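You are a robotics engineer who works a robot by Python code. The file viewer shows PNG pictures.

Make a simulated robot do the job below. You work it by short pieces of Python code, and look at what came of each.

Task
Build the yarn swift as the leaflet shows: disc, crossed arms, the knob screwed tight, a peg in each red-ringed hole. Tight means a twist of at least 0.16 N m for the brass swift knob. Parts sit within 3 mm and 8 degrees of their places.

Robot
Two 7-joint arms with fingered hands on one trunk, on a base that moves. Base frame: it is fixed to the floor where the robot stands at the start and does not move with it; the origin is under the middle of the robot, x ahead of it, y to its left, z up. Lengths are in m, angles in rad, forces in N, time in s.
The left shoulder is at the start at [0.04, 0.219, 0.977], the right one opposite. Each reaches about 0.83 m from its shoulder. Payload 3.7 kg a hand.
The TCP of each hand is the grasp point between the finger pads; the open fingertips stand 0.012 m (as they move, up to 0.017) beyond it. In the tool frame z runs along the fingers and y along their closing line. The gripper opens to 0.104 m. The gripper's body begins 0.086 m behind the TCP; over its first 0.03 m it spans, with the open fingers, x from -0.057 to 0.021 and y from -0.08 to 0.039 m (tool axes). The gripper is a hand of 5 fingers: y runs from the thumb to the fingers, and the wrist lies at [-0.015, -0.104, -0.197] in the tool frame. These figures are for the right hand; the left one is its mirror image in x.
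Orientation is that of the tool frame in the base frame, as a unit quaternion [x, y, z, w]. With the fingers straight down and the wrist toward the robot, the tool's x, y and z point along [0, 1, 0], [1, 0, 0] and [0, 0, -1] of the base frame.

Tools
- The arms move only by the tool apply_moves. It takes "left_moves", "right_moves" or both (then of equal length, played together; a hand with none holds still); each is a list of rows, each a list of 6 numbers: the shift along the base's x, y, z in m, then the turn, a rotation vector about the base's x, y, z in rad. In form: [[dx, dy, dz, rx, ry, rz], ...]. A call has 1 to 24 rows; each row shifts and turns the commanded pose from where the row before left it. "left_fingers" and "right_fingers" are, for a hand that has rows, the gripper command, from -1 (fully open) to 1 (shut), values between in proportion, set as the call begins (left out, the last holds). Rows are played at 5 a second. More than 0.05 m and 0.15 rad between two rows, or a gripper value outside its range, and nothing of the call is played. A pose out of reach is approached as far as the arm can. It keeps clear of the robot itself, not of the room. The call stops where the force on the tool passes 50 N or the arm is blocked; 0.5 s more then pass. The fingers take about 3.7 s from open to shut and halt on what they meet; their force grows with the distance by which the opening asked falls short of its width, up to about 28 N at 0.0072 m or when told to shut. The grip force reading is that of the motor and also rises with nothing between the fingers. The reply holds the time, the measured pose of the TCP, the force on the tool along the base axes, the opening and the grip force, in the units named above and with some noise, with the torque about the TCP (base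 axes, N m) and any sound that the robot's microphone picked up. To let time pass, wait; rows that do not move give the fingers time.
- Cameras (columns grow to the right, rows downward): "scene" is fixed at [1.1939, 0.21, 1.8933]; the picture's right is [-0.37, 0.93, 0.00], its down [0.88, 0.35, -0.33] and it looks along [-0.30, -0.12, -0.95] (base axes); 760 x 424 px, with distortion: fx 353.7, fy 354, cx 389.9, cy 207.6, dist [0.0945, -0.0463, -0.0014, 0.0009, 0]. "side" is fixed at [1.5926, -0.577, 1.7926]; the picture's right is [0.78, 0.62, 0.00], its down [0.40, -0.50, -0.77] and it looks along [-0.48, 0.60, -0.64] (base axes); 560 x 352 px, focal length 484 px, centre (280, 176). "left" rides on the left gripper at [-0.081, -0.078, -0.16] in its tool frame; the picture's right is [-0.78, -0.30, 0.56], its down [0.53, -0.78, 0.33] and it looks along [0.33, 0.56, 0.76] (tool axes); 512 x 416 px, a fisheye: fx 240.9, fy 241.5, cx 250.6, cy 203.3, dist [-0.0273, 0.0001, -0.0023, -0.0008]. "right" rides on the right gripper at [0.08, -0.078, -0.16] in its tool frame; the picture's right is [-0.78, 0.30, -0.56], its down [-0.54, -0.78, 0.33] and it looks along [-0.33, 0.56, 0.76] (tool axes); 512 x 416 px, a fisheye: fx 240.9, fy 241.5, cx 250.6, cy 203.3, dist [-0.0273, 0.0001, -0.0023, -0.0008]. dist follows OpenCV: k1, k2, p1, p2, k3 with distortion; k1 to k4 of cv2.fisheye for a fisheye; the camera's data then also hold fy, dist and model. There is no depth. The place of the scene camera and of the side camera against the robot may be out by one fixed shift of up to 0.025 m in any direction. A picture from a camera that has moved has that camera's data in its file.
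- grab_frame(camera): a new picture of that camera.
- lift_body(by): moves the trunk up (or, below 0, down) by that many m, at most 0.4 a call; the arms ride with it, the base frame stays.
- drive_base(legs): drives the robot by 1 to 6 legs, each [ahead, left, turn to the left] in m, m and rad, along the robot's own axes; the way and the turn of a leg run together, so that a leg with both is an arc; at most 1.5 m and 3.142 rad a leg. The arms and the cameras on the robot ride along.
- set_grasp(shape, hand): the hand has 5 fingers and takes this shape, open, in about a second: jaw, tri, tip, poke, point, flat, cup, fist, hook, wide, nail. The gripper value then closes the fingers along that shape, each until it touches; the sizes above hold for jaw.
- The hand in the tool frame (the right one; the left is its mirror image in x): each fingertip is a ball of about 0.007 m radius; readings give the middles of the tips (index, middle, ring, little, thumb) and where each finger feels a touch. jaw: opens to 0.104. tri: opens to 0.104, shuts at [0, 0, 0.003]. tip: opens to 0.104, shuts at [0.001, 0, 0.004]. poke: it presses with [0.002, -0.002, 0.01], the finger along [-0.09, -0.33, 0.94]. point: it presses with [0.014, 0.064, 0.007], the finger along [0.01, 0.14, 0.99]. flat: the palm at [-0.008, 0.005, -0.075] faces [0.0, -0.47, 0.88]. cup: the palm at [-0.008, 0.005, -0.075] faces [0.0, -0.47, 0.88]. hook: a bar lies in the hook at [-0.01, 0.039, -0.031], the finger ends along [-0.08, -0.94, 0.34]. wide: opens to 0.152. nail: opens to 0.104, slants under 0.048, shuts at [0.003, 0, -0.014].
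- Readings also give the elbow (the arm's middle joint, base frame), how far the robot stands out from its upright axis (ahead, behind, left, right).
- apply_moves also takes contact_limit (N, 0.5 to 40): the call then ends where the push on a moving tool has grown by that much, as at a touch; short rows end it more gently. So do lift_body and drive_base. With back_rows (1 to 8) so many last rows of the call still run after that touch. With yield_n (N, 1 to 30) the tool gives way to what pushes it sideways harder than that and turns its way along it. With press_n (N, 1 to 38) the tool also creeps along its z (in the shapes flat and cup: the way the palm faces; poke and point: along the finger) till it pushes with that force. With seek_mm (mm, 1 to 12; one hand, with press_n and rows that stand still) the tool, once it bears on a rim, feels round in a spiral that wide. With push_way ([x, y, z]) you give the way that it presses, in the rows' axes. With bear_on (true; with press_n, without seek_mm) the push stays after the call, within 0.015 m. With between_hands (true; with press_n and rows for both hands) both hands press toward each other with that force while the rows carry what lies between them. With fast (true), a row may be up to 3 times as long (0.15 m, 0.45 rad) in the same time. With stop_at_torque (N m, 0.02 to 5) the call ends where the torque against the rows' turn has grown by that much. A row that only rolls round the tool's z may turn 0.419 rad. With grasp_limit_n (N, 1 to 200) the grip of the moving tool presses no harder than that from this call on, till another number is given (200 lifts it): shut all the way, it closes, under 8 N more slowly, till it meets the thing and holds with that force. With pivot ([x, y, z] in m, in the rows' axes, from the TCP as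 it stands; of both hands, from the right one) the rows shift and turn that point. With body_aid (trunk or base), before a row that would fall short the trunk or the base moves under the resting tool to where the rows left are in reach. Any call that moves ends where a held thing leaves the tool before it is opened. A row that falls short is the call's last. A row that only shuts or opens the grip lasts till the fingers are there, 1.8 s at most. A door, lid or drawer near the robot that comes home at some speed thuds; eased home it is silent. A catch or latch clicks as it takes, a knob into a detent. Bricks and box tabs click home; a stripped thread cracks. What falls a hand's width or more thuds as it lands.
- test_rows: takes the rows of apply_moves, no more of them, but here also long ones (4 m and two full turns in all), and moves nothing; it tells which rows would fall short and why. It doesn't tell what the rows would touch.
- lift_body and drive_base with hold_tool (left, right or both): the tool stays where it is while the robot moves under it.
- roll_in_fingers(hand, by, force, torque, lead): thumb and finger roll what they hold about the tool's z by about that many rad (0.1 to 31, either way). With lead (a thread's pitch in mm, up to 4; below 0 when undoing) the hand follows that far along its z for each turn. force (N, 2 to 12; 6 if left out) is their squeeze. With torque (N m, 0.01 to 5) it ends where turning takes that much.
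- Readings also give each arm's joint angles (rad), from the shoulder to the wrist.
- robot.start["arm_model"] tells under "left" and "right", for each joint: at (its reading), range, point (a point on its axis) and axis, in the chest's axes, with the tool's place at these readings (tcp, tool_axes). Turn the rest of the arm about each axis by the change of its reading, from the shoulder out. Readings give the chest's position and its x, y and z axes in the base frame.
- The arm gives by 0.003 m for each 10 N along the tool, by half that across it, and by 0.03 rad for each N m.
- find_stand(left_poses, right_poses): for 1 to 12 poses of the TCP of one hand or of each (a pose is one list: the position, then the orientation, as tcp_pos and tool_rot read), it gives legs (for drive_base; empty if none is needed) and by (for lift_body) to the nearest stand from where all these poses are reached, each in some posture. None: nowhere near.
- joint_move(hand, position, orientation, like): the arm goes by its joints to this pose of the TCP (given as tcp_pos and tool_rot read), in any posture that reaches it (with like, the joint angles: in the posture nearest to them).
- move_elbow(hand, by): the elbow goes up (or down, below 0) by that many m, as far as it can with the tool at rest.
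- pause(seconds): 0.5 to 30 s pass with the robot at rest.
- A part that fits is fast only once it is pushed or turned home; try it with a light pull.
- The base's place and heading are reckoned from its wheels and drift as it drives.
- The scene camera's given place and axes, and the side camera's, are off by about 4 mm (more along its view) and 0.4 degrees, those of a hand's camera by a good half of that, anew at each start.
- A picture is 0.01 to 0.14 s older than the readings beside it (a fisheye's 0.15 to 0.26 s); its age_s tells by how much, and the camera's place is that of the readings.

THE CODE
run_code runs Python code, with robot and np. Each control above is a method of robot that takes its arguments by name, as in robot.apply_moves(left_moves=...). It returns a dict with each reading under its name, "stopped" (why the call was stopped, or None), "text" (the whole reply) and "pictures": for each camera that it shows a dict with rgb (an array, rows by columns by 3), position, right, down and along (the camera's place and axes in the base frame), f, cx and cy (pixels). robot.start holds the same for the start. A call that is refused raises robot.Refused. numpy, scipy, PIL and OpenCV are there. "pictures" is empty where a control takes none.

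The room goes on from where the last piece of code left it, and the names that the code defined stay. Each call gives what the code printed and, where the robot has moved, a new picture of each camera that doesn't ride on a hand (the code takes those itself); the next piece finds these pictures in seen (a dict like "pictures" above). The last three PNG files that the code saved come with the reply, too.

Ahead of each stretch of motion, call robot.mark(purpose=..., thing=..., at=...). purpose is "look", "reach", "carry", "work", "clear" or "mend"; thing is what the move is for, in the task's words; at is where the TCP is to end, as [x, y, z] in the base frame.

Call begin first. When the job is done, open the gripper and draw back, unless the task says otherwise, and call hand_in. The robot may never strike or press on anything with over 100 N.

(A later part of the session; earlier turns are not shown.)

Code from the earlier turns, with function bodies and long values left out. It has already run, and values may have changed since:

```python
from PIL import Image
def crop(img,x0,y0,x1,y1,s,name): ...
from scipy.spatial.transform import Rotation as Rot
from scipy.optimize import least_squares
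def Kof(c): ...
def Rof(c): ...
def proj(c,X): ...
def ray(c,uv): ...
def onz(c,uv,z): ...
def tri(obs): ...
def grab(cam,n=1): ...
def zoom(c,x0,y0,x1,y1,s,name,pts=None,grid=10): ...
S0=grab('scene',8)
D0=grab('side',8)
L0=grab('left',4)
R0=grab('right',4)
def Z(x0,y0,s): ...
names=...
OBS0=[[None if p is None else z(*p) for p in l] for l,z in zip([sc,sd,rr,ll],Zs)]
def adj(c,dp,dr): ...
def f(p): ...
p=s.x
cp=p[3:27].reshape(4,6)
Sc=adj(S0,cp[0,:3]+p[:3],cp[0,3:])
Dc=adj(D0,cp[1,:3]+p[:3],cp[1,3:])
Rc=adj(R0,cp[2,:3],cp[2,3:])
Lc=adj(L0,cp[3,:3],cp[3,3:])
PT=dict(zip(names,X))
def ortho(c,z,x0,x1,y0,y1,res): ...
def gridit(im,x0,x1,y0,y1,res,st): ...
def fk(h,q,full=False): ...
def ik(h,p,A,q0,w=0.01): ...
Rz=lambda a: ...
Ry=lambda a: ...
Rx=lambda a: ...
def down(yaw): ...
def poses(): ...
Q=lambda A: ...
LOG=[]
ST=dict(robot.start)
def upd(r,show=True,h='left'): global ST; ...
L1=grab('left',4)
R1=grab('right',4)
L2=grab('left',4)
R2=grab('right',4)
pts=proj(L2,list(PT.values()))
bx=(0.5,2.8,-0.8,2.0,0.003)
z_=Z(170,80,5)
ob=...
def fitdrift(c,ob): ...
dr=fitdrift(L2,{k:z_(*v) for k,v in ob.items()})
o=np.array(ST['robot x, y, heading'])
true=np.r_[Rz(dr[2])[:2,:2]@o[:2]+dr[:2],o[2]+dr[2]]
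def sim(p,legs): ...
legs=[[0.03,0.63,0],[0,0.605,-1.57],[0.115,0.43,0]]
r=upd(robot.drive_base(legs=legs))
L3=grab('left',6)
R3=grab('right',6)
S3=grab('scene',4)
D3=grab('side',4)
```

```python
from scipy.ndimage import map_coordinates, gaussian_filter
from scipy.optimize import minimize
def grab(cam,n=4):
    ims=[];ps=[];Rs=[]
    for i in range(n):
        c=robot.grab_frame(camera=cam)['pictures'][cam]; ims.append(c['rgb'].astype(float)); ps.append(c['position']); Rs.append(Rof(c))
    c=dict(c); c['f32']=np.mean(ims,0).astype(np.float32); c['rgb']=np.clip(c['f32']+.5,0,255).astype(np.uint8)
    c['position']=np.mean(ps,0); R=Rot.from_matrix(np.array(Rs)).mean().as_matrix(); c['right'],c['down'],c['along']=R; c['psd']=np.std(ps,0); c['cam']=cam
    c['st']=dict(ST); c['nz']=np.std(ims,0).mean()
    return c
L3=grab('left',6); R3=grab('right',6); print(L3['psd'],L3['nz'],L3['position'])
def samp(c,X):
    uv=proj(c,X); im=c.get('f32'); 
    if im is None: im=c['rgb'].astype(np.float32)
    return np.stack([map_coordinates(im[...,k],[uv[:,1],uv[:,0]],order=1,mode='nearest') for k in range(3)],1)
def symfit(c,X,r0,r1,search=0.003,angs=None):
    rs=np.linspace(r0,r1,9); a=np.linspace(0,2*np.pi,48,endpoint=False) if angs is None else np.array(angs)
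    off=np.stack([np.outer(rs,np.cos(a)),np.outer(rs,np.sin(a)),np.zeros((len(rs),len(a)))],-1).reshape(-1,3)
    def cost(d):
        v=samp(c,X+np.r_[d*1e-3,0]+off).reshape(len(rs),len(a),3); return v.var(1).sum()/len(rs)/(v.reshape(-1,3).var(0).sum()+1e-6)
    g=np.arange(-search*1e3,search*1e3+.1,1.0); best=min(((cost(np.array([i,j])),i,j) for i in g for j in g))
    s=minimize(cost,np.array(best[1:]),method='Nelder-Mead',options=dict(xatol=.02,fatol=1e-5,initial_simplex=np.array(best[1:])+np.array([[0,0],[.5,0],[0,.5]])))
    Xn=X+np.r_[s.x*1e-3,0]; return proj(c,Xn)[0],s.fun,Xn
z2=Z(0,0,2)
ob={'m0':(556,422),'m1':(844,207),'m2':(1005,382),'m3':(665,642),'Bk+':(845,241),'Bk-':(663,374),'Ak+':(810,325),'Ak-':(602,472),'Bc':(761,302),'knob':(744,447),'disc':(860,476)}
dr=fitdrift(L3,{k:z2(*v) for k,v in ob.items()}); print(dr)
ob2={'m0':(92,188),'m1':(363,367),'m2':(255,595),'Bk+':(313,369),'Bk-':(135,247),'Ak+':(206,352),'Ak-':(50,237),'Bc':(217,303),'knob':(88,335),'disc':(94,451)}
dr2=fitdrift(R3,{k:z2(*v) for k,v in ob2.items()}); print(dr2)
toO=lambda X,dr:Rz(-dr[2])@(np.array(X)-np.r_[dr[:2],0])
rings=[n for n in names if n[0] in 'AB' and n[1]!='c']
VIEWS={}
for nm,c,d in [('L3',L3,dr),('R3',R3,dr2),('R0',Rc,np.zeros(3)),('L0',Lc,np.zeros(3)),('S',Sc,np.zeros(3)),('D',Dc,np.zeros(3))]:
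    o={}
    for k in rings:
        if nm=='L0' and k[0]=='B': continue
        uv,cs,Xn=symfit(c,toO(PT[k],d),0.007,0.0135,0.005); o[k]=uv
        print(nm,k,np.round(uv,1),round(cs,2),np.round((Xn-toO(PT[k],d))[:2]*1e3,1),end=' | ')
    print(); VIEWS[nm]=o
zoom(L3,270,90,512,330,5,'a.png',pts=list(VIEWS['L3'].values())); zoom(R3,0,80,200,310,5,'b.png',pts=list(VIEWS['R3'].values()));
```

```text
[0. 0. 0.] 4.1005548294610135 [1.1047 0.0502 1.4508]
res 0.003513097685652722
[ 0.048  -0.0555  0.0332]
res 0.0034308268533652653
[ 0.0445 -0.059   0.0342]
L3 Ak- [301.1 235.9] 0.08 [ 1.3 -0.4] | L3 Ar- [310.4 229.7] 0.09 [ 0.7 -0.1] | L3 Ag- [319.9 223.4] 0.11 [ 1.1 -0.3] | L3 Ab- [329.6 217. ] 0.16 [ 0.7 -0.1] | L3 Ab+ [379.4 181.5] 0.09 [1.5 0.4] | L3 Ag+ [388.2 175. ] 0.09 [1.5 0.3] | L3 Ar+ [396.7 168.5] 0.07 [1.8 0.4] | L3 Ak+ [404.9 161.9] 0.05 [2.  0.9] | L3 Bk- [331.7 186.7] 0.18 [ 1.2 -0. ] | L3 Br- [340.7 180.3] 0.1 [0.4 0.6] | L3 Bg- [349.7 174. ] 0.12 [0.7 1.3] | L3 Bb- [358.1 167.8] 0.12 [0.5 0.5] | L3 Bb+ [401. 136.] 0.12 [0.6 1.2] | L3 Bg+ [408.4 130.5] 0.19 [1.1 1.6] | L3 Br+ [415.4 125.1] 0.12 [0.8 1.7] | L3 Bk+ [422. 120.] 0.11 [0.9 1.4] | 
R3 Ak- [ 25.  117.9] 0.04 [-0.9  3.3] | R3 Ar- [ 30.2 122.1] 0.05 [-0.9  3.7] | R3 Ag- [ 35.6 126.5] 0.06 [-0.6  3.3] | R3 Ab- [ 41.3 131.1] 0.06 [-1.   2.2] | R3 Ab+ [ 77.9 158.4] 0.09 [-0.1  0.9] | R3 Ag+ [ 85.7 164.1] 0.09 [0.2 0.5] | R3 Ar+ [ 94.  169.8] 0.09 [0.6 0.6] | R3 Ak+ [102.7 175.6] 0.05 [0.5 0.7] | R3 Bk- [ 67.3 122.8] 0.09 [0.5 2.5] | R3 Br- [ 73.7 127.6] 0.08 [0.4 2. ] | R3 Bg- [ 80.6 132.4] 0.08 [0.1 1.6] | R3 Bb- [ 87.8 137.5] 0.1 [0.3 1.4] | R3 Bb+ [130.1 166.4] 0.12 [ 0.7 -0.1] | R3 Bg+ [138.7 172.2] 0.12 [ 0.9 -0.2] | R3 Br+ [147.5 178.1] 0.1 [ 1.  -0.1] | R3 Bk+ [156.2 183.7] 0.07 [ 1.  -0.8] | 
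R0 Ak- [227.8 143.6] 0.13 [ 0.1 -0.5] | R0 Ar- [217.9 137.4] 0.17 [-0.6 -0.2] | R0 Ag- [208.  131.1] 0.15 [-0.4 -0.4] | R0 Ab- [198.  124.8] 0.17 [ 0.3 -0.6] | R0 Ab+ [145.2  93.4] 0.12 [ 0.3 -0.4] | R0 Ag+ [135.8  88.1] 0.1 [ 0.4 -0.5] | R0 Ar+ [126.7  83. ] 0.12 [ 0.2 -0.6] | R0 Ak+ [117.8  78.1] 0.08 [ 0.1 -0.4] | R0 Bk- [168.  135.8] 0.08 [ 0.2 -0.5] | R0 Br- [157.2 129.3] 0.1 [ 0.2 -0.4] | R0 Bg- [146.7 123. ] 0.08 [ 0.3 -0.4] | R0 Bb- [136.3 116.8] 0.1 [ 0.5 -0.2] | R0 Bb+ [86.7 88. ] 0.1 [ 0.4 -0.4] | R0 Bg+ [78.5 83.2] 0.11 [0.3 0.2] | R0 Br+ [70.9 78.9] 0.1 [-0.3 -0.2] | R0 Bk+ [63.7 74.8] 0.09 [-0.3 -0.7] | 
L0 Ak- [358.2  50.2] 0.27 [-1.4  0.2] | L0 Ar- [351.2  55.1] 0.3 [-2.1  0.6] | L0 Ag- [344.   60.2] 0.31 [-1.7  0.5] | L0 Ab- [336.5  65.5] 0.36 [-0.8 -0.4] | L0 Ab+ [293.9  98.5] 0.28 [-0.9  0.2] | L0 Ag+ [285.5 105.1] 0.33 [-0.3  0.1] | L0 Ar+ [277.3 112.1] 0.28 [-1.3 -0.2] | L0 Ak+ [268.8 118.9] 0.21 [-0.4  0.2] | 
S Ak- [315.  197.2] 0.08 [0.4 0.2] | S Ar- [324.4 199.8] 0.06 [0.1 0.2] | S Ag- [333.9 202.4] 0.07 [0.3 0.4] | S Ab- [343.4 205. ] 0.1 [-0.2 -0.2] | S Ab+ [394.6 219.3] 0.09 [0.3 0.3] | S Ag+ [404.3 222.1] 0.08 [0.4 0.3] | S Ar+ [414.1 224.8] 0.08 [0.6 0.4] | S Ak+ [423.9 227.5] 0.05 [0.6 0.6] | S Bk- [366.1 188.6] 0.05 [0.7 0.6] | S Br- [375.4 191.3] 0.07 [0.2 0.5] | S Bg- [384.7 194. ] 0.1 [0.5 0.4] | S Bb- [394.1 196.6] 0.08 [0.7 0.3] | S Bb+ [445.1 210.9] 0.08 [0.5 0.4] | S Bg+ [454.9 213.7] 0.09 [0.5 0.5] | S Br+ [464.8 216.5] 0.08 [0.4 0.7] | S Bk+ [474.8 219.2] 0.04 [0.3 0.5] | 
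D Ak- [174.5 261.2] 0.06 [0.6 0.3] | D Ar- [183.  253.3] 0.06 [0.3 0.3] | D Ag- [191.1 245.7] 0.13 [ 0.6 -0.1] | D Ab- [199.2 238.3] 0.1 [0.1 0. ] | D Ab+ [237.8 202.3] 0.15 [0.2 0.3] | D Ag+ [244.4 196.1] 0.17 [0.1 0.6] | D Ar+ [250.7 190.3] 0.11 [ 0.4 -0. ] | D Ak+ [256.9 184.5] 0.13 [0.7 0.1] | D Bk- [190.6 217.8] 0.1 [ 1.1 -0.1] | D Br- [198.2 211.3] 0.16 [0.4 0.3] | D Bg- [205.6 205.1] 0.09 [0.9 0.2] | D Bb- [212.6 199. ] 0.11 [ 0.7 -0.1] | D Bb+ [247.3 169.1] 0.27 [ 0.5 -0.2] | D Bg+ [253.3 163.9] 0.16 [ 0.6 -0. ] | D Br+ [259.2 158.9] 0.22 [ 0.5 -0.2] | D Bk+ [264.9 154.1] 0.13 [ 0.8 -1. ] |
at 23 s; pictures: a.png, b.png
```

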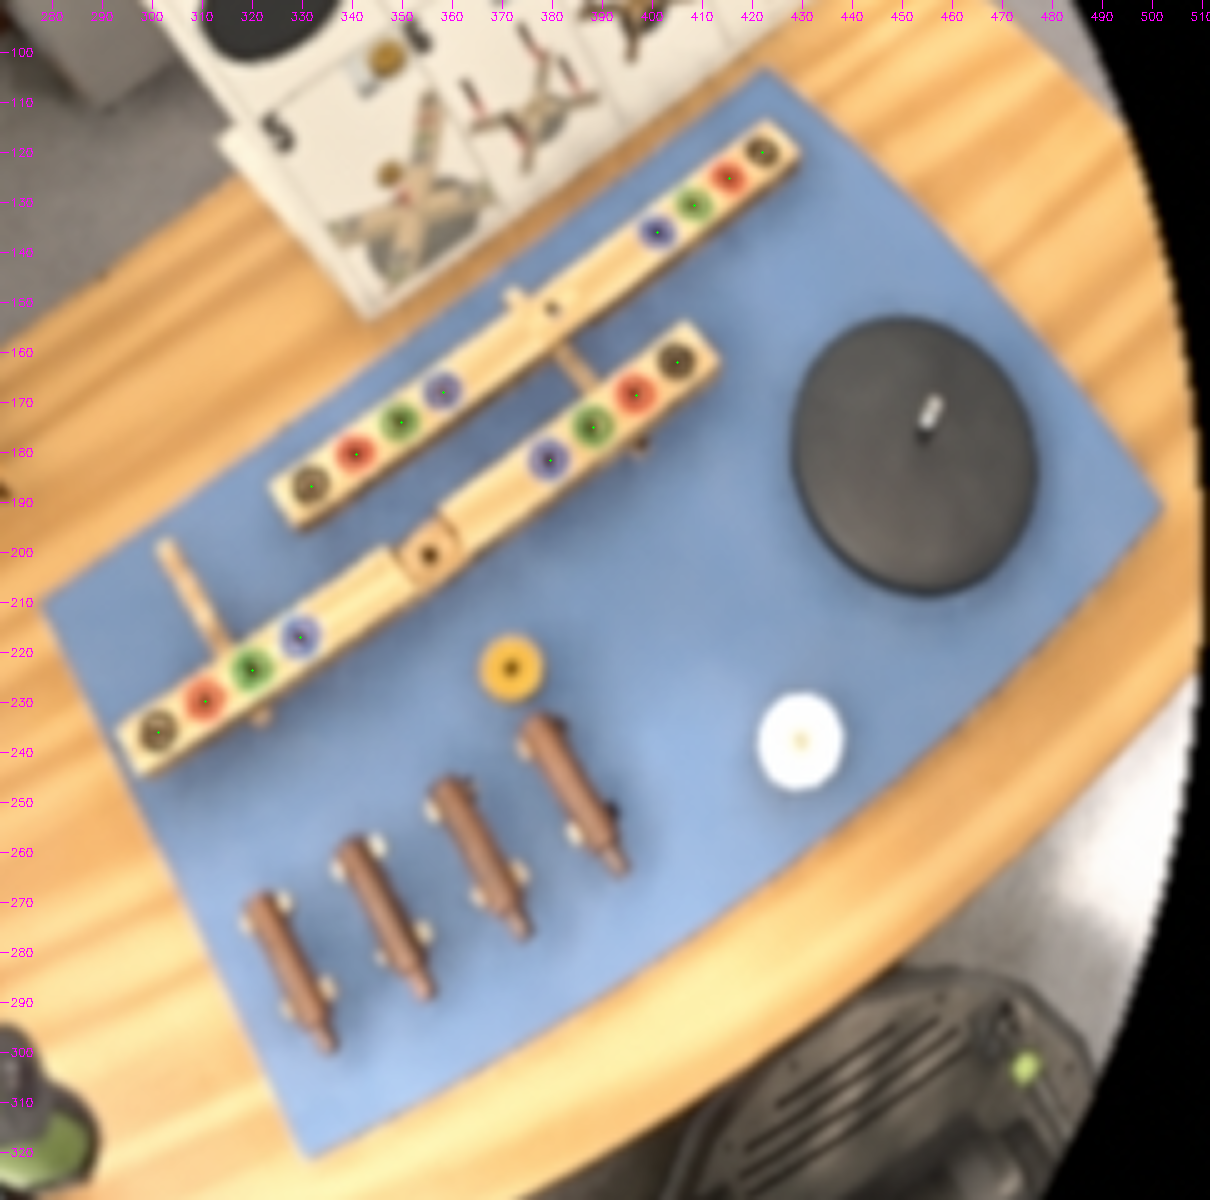

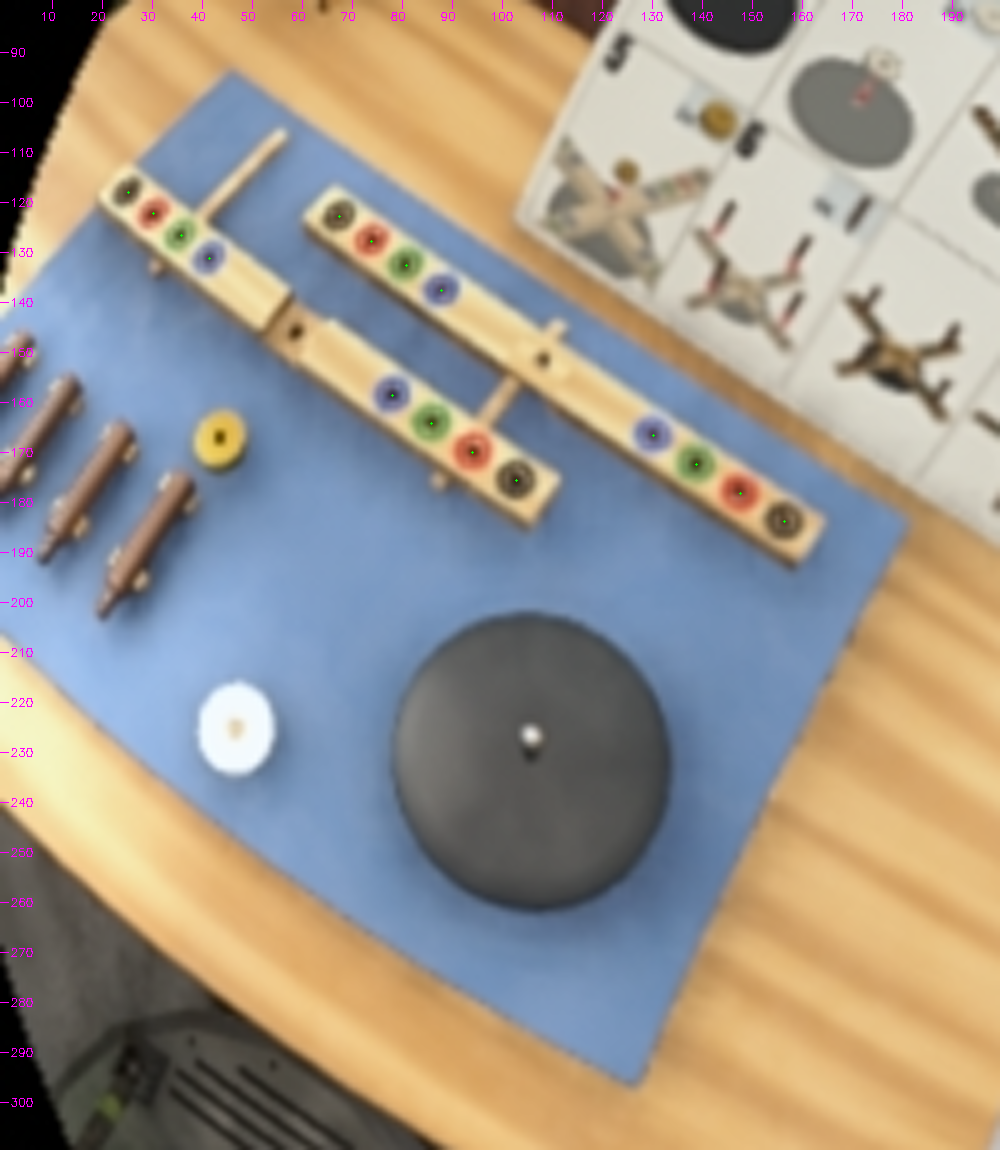

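```python
VW={}  # name: dict(c=raw cam, kind, drift id, obs)
def addview(nm,c,kind,did,obs): VW[nm]=dict(c=c,kind=kind,did=did,obs=dict(obs))
for nm,c,kind,j in [('S',S0,'scene',0),('D',D0,'side',1),('R0',R0,'right',2),('L0',L0,'left',3)]:
    o={n:(np.array(p_),.4) for n,p_ in zip(names,OBS0[j]) if p_ is not None}
    o.update({k:(v,.2) for k,v in VIEWS[nm].items()}); addview(nm,c,kind,0,o)
za=Z(270,90,5); zb=Z(0,80,5)
o={k:(v,.2) for k,v in VIEWS['L3'].items()}; o.update({k:(np.array(za(*v)),.4) for k,v in dict(Ac=(430,554),Bc=(552,309),knob=(511,668),disc=(801,741),m0=(41,603),m1=(765,66),m2=(1166,508),m3=(311,1161)).items()}); addview('L3',L3,'left',None,o)
o={k:(v,.2) for k,v in VIEWS['R3'].items()}; o.update({k:(np.array(zb(*v)),.4) for k,v in dict(Ac=(296,331),Bc=(544,359),knob=(220,437),disc=(236,728),m0=(232,69),m1=(910,520),m2=(638,1088)).items()}); addview('R3',R3,'right',None,o)
CAL=dict(left=np.zeros(6),right=np.zeros(6),scene=np.r_[cp[0,:3]+p[:3],cp[0,3:]],side=np.r_[cp[1,:3]+p[:3],cp[1,3:]],d0=np.array(dr))
def cal(c,kind=None,did='auto',C=None):
    C=C or CAL; kind=kind or c['cam']; v=C[kind]
    if kind in('left','right'):
        R=Rof(c).T; c=adj(c,R@v[:3],R@v[3:]); 
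        if did=='auto': did=None
    else:
        c=dict(c); ref=S0 if kind=='scene' else D0
        for k in('position','right','down','along'): c[k]=ref[k]
        c=adj(c,v[:3],v[3:]); did=0
    if did==0:
        d=C['d0']; c=adj(c,toO(c['position'],d)-c['position'],np.array([0,0,-d[2]]))
    return c
PO={k:toO(v,dr) for k,v in PT.items()}
EXTRA=[]
def BA(verbose=True):
    global CAL,PO
    keys=sorted({k for v in VW.values() for k in v['obs']}); ki={k:i for i,k in enumerate(keys)}
    def unpack(p): return dict(left=p[0:6],right=p[6:12],scene=p[12:18],side=p[18:24],d0=p[24:27]),p[27:].reshape(-1,3)
    def f(p,rep=False):
        C,X=unpack(p); r=[C['left']/np.r_[[.0025]*3,[.004]*3],C['right']/np.r_[[.0025]*3,[.004]*3],(C['scene'][:3]-C['side'][:3])/.007,C['scene'][:3]/.02,C['scene'][3:]/.007,C['side'][3:]/.007]
        for nm,v in VW.items():
            ks=list(v['obs']); cc=cal(v['c'],v['kind'],v['did'],C)
            e=proj(cc,X[[ki[k] for k in ks]])-np.array([v['obs'][k][0] for k in ks])
            if rep: print(nm,'rms %.2f'%np.sqrt((e**2).mean()),end='; ')
            r.append((e/np.array([v['obs'][k][1] for k in ks])[:,None]).ravel())
        for g in EXTRA: r.append(np.atleast_1d(g(C,{k:X[ki[k]] for k in keys})))
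        return np.concatenate(r)
    p0=np.r_[CAL['left'],CAL['right'],CAL['scene'],CAL['side'],CAL['d0'],np.array([PO[k] for k in keys]).ravel()]
    s=least_squares(f,p0,loss='soft_l1',x_scale=1e-3); CAL,X=unpack(s.x); PO.update(dict(zip(keys,X)))
    if verbose:
        f(s.x,True); sd_=np.sqrt(np.diag(np.linalg.inv(s.jac.T@s.jac))); print('\ncost',s.cost); print('left',CAL['left'],sd_[:6],'\nright',CAL['right'],sd_[6:12],'\nsd pt',sd_[27:30])
EXTRA.append(lambda C,X:np.array([X[a][2]-X[b][2] for a,b in [('Ak-','Ak+'),('Ar-','Ar+'),('Ag-','Ag+'),('Bk-','Bk+'),('Br-','Br+'),('Bg-','Bg+')]])/.0003)
BA()
for k in names: print(k,PO[k])
```

```text
S rms 0.14; D rms 0.12; R0 rms 0.14; L0 rms 0.16; L3 rms 0.16; R3 rms 0.13; 
cost 30.462328822604903
left [-0.0002  0.0008  0.0014 -0.0139  0.0043 -0.0013] [0.002  0.0023 0.0022 0.0027 0.0026 0.002 ] 
right [ 0.0021  0.0004 -0.0007  0.0007 -0.009  -0.0067] [0.0026 0.0021 0.002  0.0027 0.0021 0.0023] 
sd pt [0.0022 0.0024 0.003 ]
Ak- [ 0.8764 -0.1063  0.8685]
Ar- [ 0.8746 -0.0762  0.8684]
Ag- [ 0.8729 -0.046   0.8685]
Ab- [ 0.8714 -0.0159  0.8686]
Ac [0.8666 0.0643 0.8598]
Ab+ [0.8623 0.145  0.8685]
Ag+ [0.8608 0.1751 0.8686]
Ar+ [0.859  0.2051 0.8684]
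Ak+ [0.8572 0.2353 0.8685]
Bk- [0.7961 0.0283 0.8614]
Br- [0.7947 0.0586 0.8614]
Bg- [0.7934 0.0889 0.8613]
Bb- [0.7918 0.119  0.8613]
Bc [0.7875 0.1987 0.8621]
Bb+ [0.7842 0.2796 0.8614]
Bg+ [0.7829 0.31   0.8613]
Br+ [0.7817 0.3403 0.8614]
Bk+ [0.7802 0.3702 0.8615]
knob [0.9413 0.0719 0.8588]
disc [1.0516 0.1832 0.8548]
m0 [ 0.7549 -0.1487  0.8401]
m1 [0.7213 0.4313 0.8419]
m2 [1.0813 0.4537 0.8407]
m3 [ 1.1152 -0.1267  0.839 ]
at 23 s; pictures: none, as the robot has not moved
```

```python
for c,s_ in [(L0,robot.start),(L1,LOG[1]),(L2,LOG[2]),(L3,LOG[3])]:
    A=Rot.from_quat(s_['left_tool_rot']).as_matrix(); print(A.T@(c['position']-np.array(s_['left_tcp_pos'])),Rot.from_matrix(A.T@Rof(c).T).as_rotvec())
def pose(h='left',s_=None):
    s_=s_ or ST; return np.array(s_[h+'_tcp_pos']),Rot.from_quat(s_[h+'_tool_rot']).as_matrix()
CMD={h:pose(h) for h in('left','right')}
def mkrows(p0,A0,wps,step=0.04,ang=0.13,ease=True,rnd=0.0):
    # wps: list of (p,A); returns rows along the polyline, eased at both ends
    P_=[np.array(p0)]+[np.array(w[0],float) for w in wps]; As=[A0]
    for w in wps: As.append(As[-1] if w[1] is None else w[1])
    rv=[Rot.from_matrix(As[i+1]@As[i].T).as_rotvec() for i in range(len(wps))]
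    L=np.array([max(np.linalg.norm(P_[i+1]-P_[i])/(wps[i][2] if len(wps[i])>2 else step),np.linalg.norm(rv[i])/ang,1e-6) for i in range(len(wps))]); cum=np.r_[0,np.cumsum(L)]
    n=max(1,int(np.ceil(cum[-1]-1e-6))); w=np.ones(n)
    if ease and cum[-1]>1.0:
        n=int(np.ceil(cum[-1]+1)); w=np.ones(n); w[0]=w[-1]=.5
    ss=np.cumsum(w)/w.sum()*cum[-1]; rows=[]; pp,AA=P_[0],As[0]
    for s_ in ss:
        i=min(np.searchsorted(cum,s_-1e-9)-1,len(wps)-1); i=max(i,0); u=min((s_-cum[i])/L[i],1)
        p_=P_[i]+u*(P_[i+1]-P_[i]); A=Rot.from_rotvec(rv[i]*u).as_matrix()@As[i]
        rows.append([float(x) for x in np.r_[p_-pp,Rot.from_matrix(A@AA.T).as_rotvec()]]); pp,AA=p_,A
    return rows,pp,AA
def go(wps,h='left',fingers=None,step=0.04,ang=0.13,ease=True,still=0,test=False,show=True,**kw):
    rows,pp,AA=mkrows(*CMD[h],wps,step,ang,ease); rows+= [[0.]*6]*still
    if test:
        print(len(rows),robot.test_rows(**{h+'_moves':rows[:24]})['text']); return
    a={h+'_moves':rows}; 
    if fingers is not None: a[h+'_fingers']=float(fingers)
    r=upd(robot.apply_moves(**a,**kw),show,h)
    if r['stopped'] or any(k in kw for k in('press_n','yield_n')): CMD[h]=pose(h)
    else:
        CMD[h]=(pp,AA); p_,A=pose(h)
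        if show: print('   err',np.round((p_-pp)*1e3,1),np.round(Rot.from_matrix(A@AA.T).as_rotvec(),3))
    return r
fw=lambda w:1-2*w/0.104
robot.mark(purpose='reach',thing='disc',at=[1.052,0.183,0.857])
r=upd(robot.set_grasp(shape='tri',hand='left')); print(r['left_fingertips'])
go([([1.045,0.11,1.08],down(2.95))],test=True)
r=go([([1.045,0.11,1.08],down(2.95))],fingers=fw(0.074)); print(r['left_fingertips'],r['left_joint angles'])
L4=grab('left',6); R4=grab('right',4)
zoom(L4,0,0,512,416,2,'a.png',grid=20,pts=proj(cal(L4),list(PO.values()))); zoom(R4,0,0,256,416,3,'b.png',grid=20);
```

```text
[-0.0805 -0.079  -0.1596] [-0.6765 -0.6756 -2.5072]
[-0.0814 -0.0767 -0.1606] [-0.6728 -0.6723 -2.5068]
[-0.0805 -0.0774 -0.1594] [-0.6738 -0.6714 -2.5069]
[-0.0799 -0.0783 -0.1582] [-0.6729 -0.6731 -2.5063]
t 23.9 stop None pos [1.0294, -0.0304, 1.2924] F [-0.1, 0.4, -0.2] T [-0.01, -0.01, 0.03] w 0.1022 g 0.0 {}
[[-0.009, 0.0582, 0.0036], [0.0095, 0.0588, 0.004], [0.0253, -0.0071, -0.0505], [0.036, -0.0094, -0.0571], [-0.0003, -0.0599, 0.0016]]
8 every row is in reach
left fingertips at the last pose, as now bent (base frame): [[0.992, 0.13, 1.078], [0.988, 0.113, 1.077], [1.049, 0.084, 1.132], [1.049, 0.073, 1.138], [1.106, 0.099, 1.079]]
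t 26.8 stop None pos [1.0473, 0.1108, 1.0798] F [-0.2, 0.1, 0.3] T [-0.01, 0.01, -0.03] w 0.0738 g 0.0 {"left joints allow a turn about the tool's z of": [3.491, -2.618]}
   err [ 2.3  0.8 -0.2] [-0.004  0.002  0.002]
[[-0.0079, 0.0437, 0.0036], [0.0082, 0.0436, 0.0046], [0.0252, -0.0067, -0.0555], [0.0366, -0.0085, -0.0619], [-0.0004, -0.045, 0.0032]] [1.855, 0.717, -1.353, 2.072, 1.36, -1.56, 1.145]
at 27 s; pictures: scene, side, a.png, b.png
```

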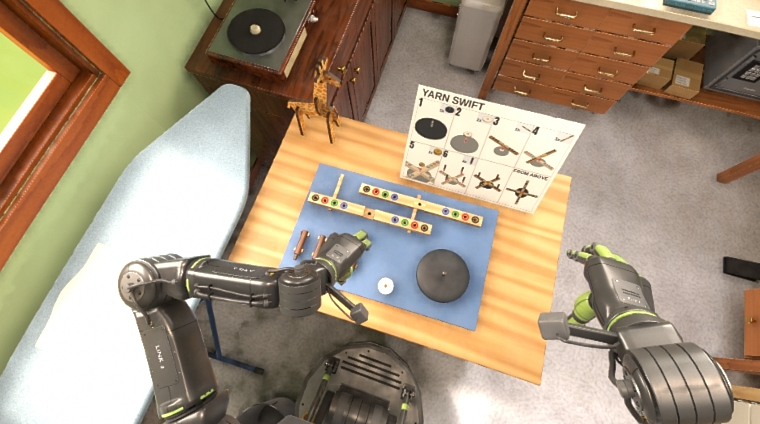

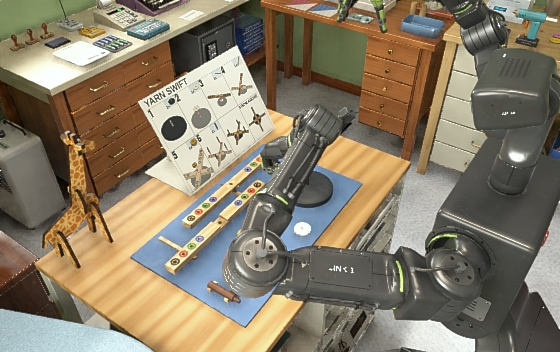

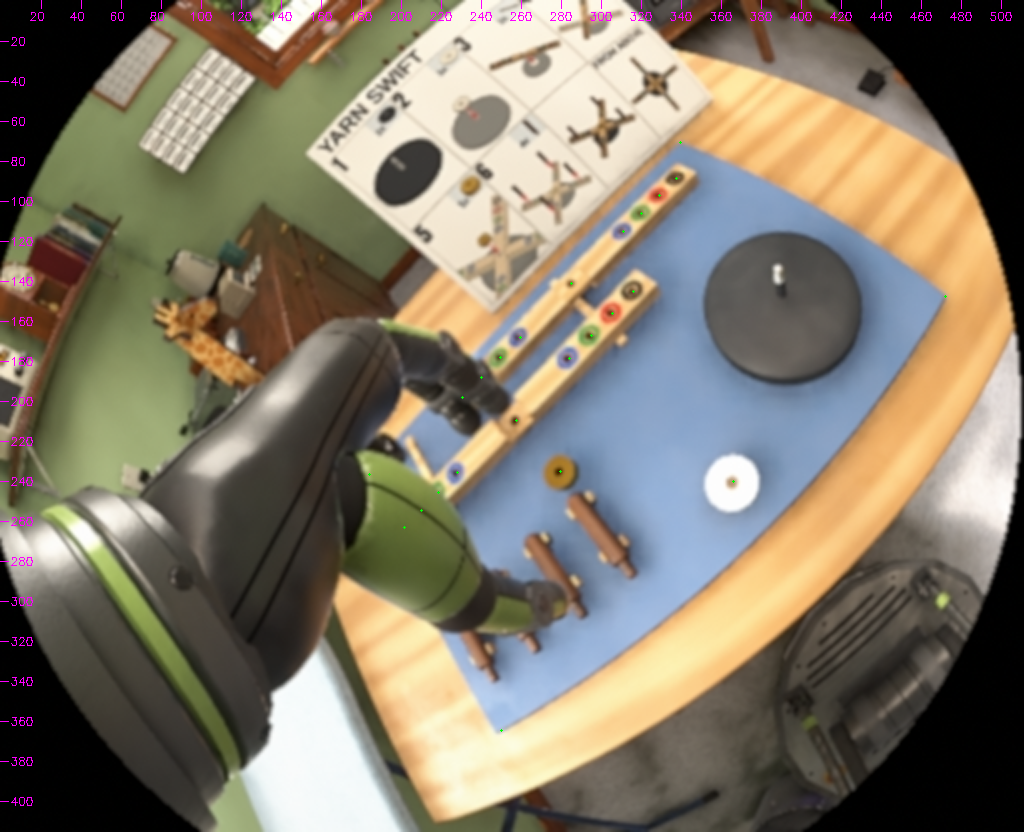

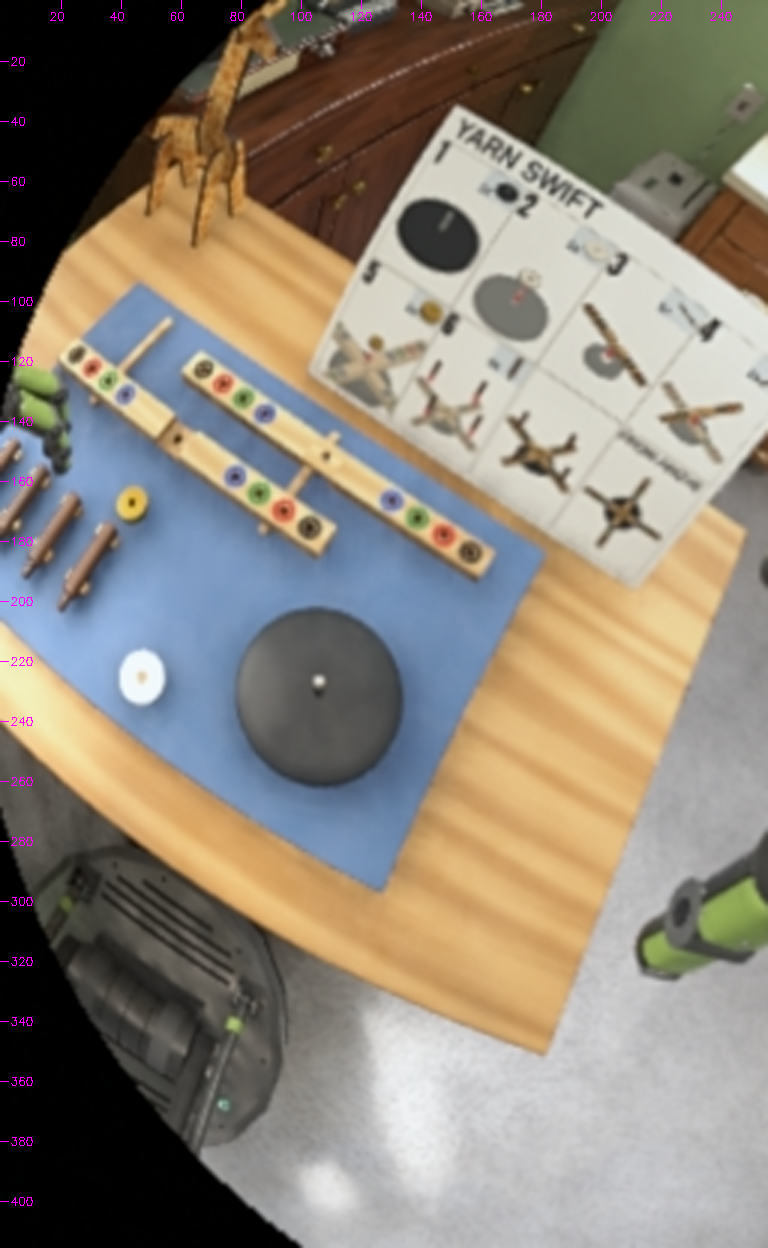

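```python
print(R3['position'],R4['position'],Rot.from_matrix(Rof(R3).T@Rof(R4)).as_rotvec())
MOUNT={'left':[], 'right':[]}
def addmount(c,s_,h):
    A=Rot.from_quat(s_[h+'_tool_rot']).as_matrix(); MOUNT[h].append((A.T@(c['position']-np.array(s_[h+'_tcp_pos'])),A.T@Rof(c).T))
for c,c2,s_ in [(L0,R0,robot.start),(L1,R1,LOG[1]),(L2,R2,LOG[2]),(L3,R3,LOG[3]),(L4,R4,LOG[-1])]: addmount(c,s_,'left'); addmount(c2,s_,'right')
MT={}
def fixmount():
    for h in MOUNT: MT[h]=(np.mean([m[0] for m in MOUNT[h]],0),Rot.from_matrix(np.array([m[1] for m in MOUNT[h]])).mean().as_matrix())
fixmount(); print(MT)
def tcp_of(c):
    t,R=MT[c['cam']]; A=Rof(c).T@R.T; return c['position']-A@t,A
RAD={k:(0.007,0.0135) for k in rings}; RAD.update(disc=(0.019,0.027),knob=(0.002,0.009),Bc=(0.002,0.009),Ac=(0.002,0.009))
def autoobs(c,keys,thr=0.22,search=0.003):
    cc=cal(c); o={}
    for k in keys:
        uv=proj(cc,PO[k])[0]
        if not(10<uv[0]<c['rgb'].shape[1]-10 and 10<uv[1]<c['rgb'].shape[0]-10): continue
        uv,cs,Xn=symfit(cc,PO[k],*RAD[k],search)
        if cs<thr and np.linalg.norm(Xn-PO[k])<search*1.3: o[k]=(uv,.2 if k in rings else .35); print(k,round(cs,2),np.round((Xn-PO[k])[:2]*1e3,1),end=' | ')
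    print(); return o
addview('L4',L4,'left',None,autoobs(L4,['Ab+','Ag+','Ar+','Ak+','Bb-','Bg-','Bb+','Bg+','Br+','Bk+','disc','knob','Bc']))
BA(); print(PO['disc'],PO['knob'],tcp_of(L4)[0])
CMD['left']=tcp_of(L4)
r=go([(PO['disc']+[0,0,0.055],down(2.7))]); print(r['left_fingertips'],r['left_joint angles'])
L5=grab('left',6); addmount(L5,ST,'left'); print(tcp_of(L5)[0]-CMD['left'][0])
zoom(L5,0,0,512,416,2,'a.png',grid=20,pts=proj(cal(L5),list(PO.values()))); zoom(L5,220,40,440,310,4,'b.png');
```

```text
[1.0848 0.3989 1.4648] [1.085  0.4021 1.4655] [ 0.0023 -0.0031 -0.0023]
{'left': (array([-0.0804, -0.0781, -0.1595]), array([[-0.7762,  0.5348,  0.3339],
       [-0.2956, -0.7765,  0.5565],
       [ 0.5569,  0.3333,  0.7608]])), 'right': (array([ 0.0803, -0.0785, -0.1587]), array([[-0.7754, -0.5362, -0.3335],
       [ 0.2972, -0.7759,  0.5565],
       [-0.5572,  0.3324,  0.761 ]]))}
Ab+ 0.08 [-0.7 -1.2] | Ag+ 0.16 [-0.7 -1.3] | Ar+ 0.1 [-0.7 -0.8] | Ak+ 0.07 [-0.6 -0.8] | Bb- 0.13 [-1.1 -1.7] | Bb+ 0.09 [-0.9 -0.6] | Bg+ 0.18 [-0.4 -1.1] | Br+ 0.13 [-0.6 -0.9] | Bk+ 0.1 [-0.6 -0.8] | disc 0.06 [ 0.4 -1.8] | knob 0.01 [-0.  -1.4] | Bc 0.05 [ 1.2 -1. ] | 
S rms 0.13; D rms 0.12; R0 rms 0.16; L0 rms 0.18; L3 rms 0.16; R3 rms 0.13; L4 rms 0.12; 
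cost 34.45086884426084
left [-0.0007 -0.0005  0.0026 -0.0128  0.0033 -0.0006] [0.0018 0.0018 0.0022 0.0021 0.002  0.0016] 
right [ 0.0012 -0.0009 -0.0003  0.0014 -0.0084 -0.0046] [0.0021 0.0019 0.0021 0.0026 0.0019 0.0019] 
sd pt [0.0018 0.0019 0.0023]
[1.0498 0.1819 0.8567] [0.9395 0.0712 0.8606] [1.0479 0.1099 1.0799]
t 28.5 stop None pos [1.0499, 0.1816, 0.9133] F [0.1, -0.6, -0.7] T [-0.01, 0.02, 0.0] w 0.0738 g 0.1 {"left joints allow a turn about the tool's z of": [3.665, -2.094]}
   err [ 0.1 -0.3  1.6] [ 0.    -0.004 -0.002]
[[-0.0079, 0.0437, 0.0036], [0.0082, 0.0436, 0.0046], [0.0252, -0.0067, -0.0555], [0.0366, -0.0085, -0.0619], [-0.0004, -0.045, 0.0032]] [1.529, 0.595, -1.574, 2.11, 0.948, -1.265, 1.148]
[0.0004 0.0004 0.0016]
at 29 s; pictures: scene, side, a.png, b.png
```

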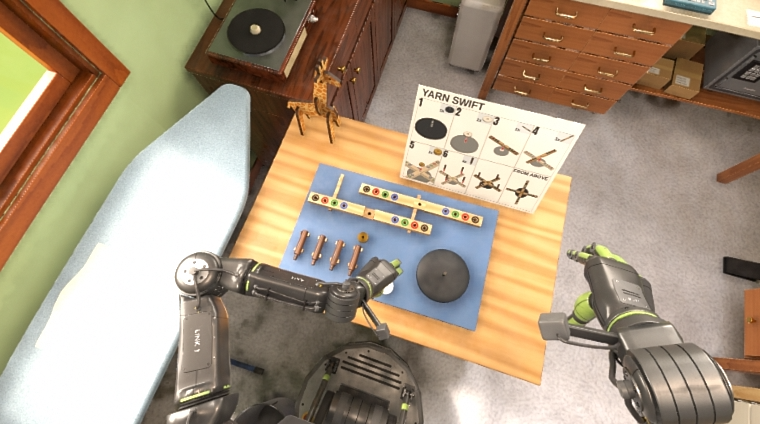

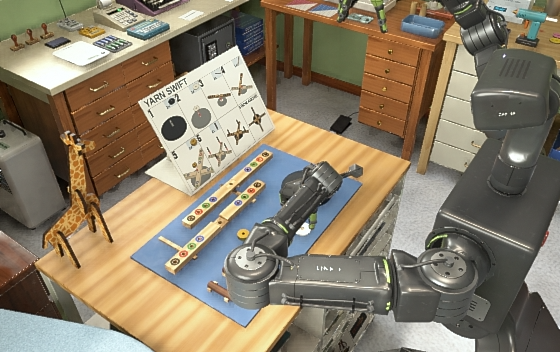

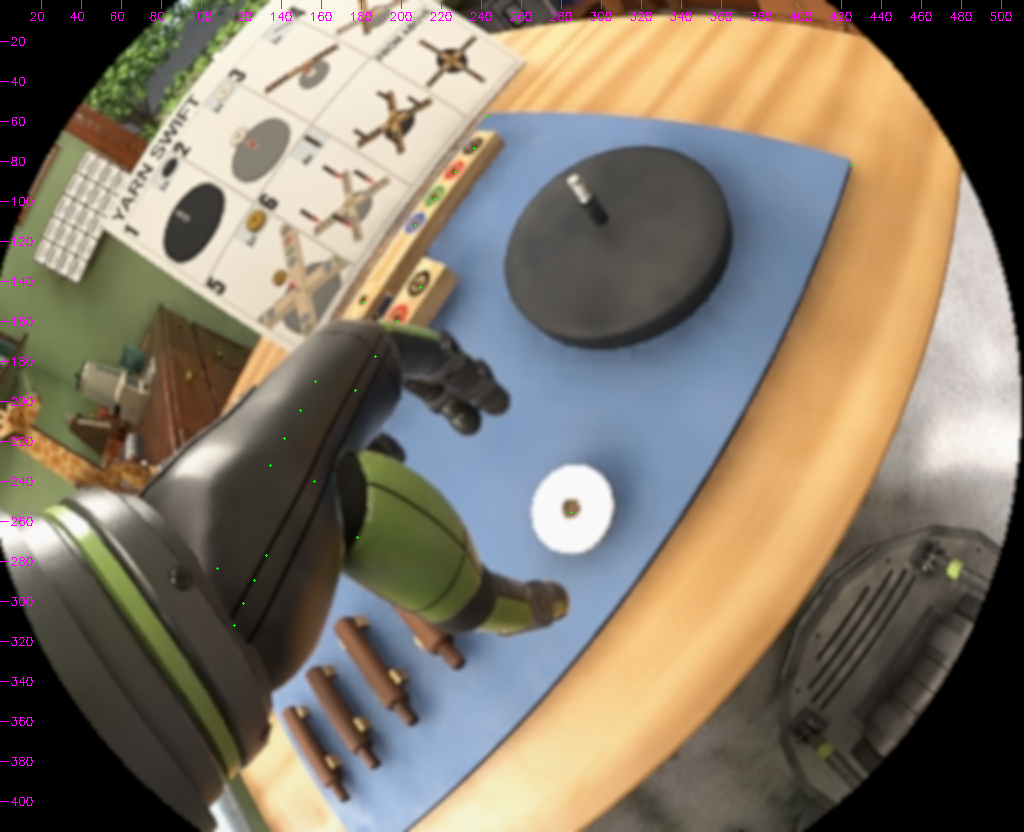

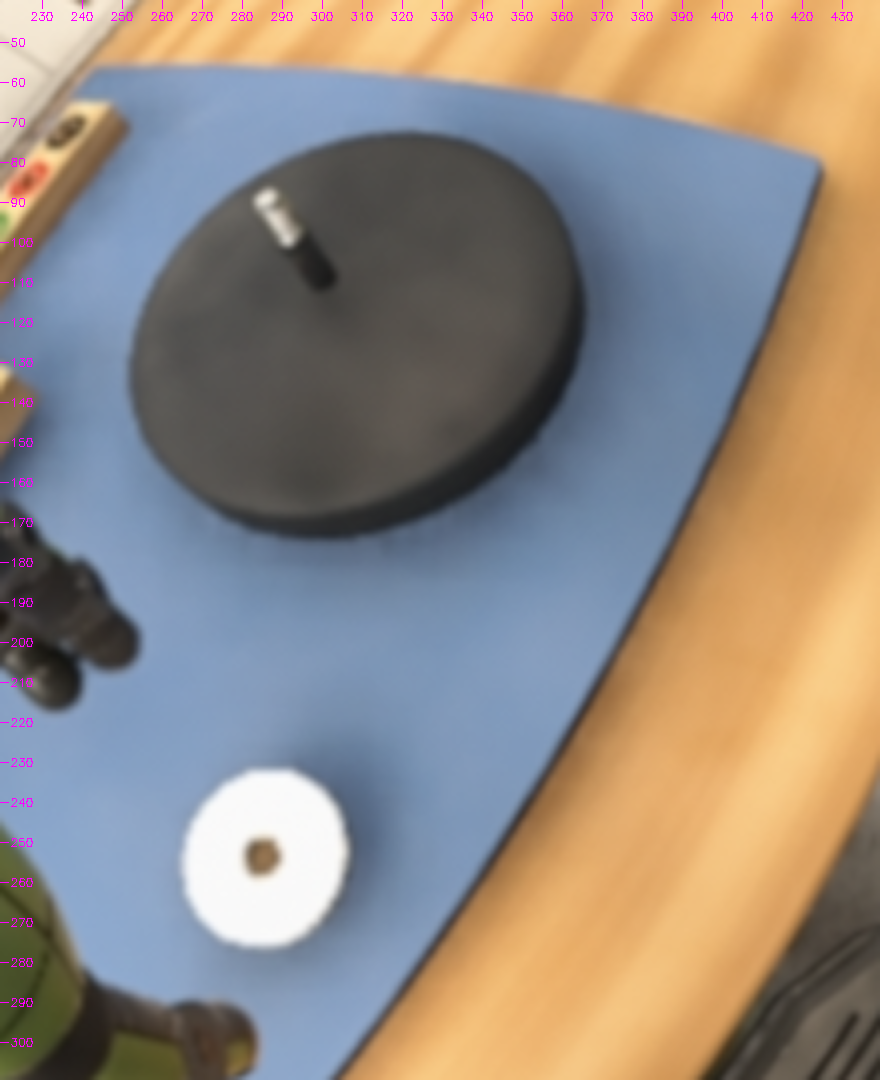

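```python
o4=autoobs(R4,['Ak-','Ak+','Bk-','Bk+']); print({k:o4[k][0]-VIEWS['R3'][k] for k in o4})
R5=grab('right',4); o5=autoobs(R5,['Ak-','Ak+','Bk-','Bk+']); print({k:o5[k][0]-VIEWS['R3'][k] for k in o5},R5['position'])
print([ (l['right_tcp_pos'],l['chest position'],l['chest axes'][2],l['robot x, y, heading']) for l in LOG[3:]])
def circ(X,r,n=24,A=np.eye(3)):
    a=np.linspace(0,2*np.pi,n,endpoint=False); return np.array(X)+(np.stack([r*np.cos(a),r*np.sin(a),0*a],1))@A.T
def ball(cc,X,r,n=24):
    d=X-cc['position']; d/=np.linalg.norm(d); u=np.cross(d,[0.3,0.2,1]); u/=np.linalg.norm(u); return circ(X,r,n,np.stack([u,np.cross(d,u),d],1))
def tipspts(c,h='left'):
    p_,A=tcp_of(c); out=[]
    for cc,col in((cal(c),(0,255,0)),(c,(255,0,0))):
        for i in(0,1,4):
            out+=[(u,v,col) for u,v in proj(cc,ball(cc,p_+A@np.array(c['st'][h+'_fingertips'][i]),0.007))]
    return out
zoom(L5,200,170,320,330,7,'a.png',pts=tipspts(L5)); zoom(L3,200,160,320,340,6,'b.png',pts=tipspts(L3)); zoom(L5,270,75,320,125,16,'c.png');
```

```text
Ak- 0.05 [-2.3 -0.5] | Ak+ 0.05 [-2.1  1.2] | Bk- 0.09 [-2.4  0.6] | Bk+ 0.07 [-2.   0.8] | 
{'Ak-': array([ 0.1406, -0.0638]), 'Ak+': array([ 0.0307, -0.0374]), 'Bk-': array([ 0.1273, -0.0156]), 'Bk+': array([ 0.0172, -0.0288])}
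Ak- 0.04 [-1.7 -0.9] | Ak+ 0.04 [-2.1  1. ] | Bk- 0.1 [-2.3  0.1] | Bk+ 0.07 [-2.1  0.8] | 
{'Ak-': array([ 0.0119, -0.0076]), 'Ak+': array([ 0.0053, -0.1045]), 'Bk-': array([ 0.0535, -0.0814]), 'Bk+': array([ 0.0324, -0.0723])} [1.0854 0.4023 1.4656]
[([1.0067, 0.4777, 1.3059], [1.4853, 0.2176, 1.1256], [-0.0019, -0.0005, 1.0], [1.4846, 0.2201, -3.126]), ([1.0059, 0.4789, 1.3058], [1.4851, 0.2181, 1.1259], [-0.0017, 0.0001, 1.0], [1.4846, 0.2201, -3.126]), ([1.0059, 0.4792, 1.3058], [1.485, 0.2184, 1.1259], [-0.0018, 0.0003, 1.0], [1.4846, 0.2201, -3.126]), ([1.0062, 0.4794, 1.3059], [1.4848, 0.2192, 1.1246], [-0.0018, 0.0005, 1.0], [1.4846, 0.2201, -3.126])]
at 29 s; pictures: a.png, b.png, c.png
```

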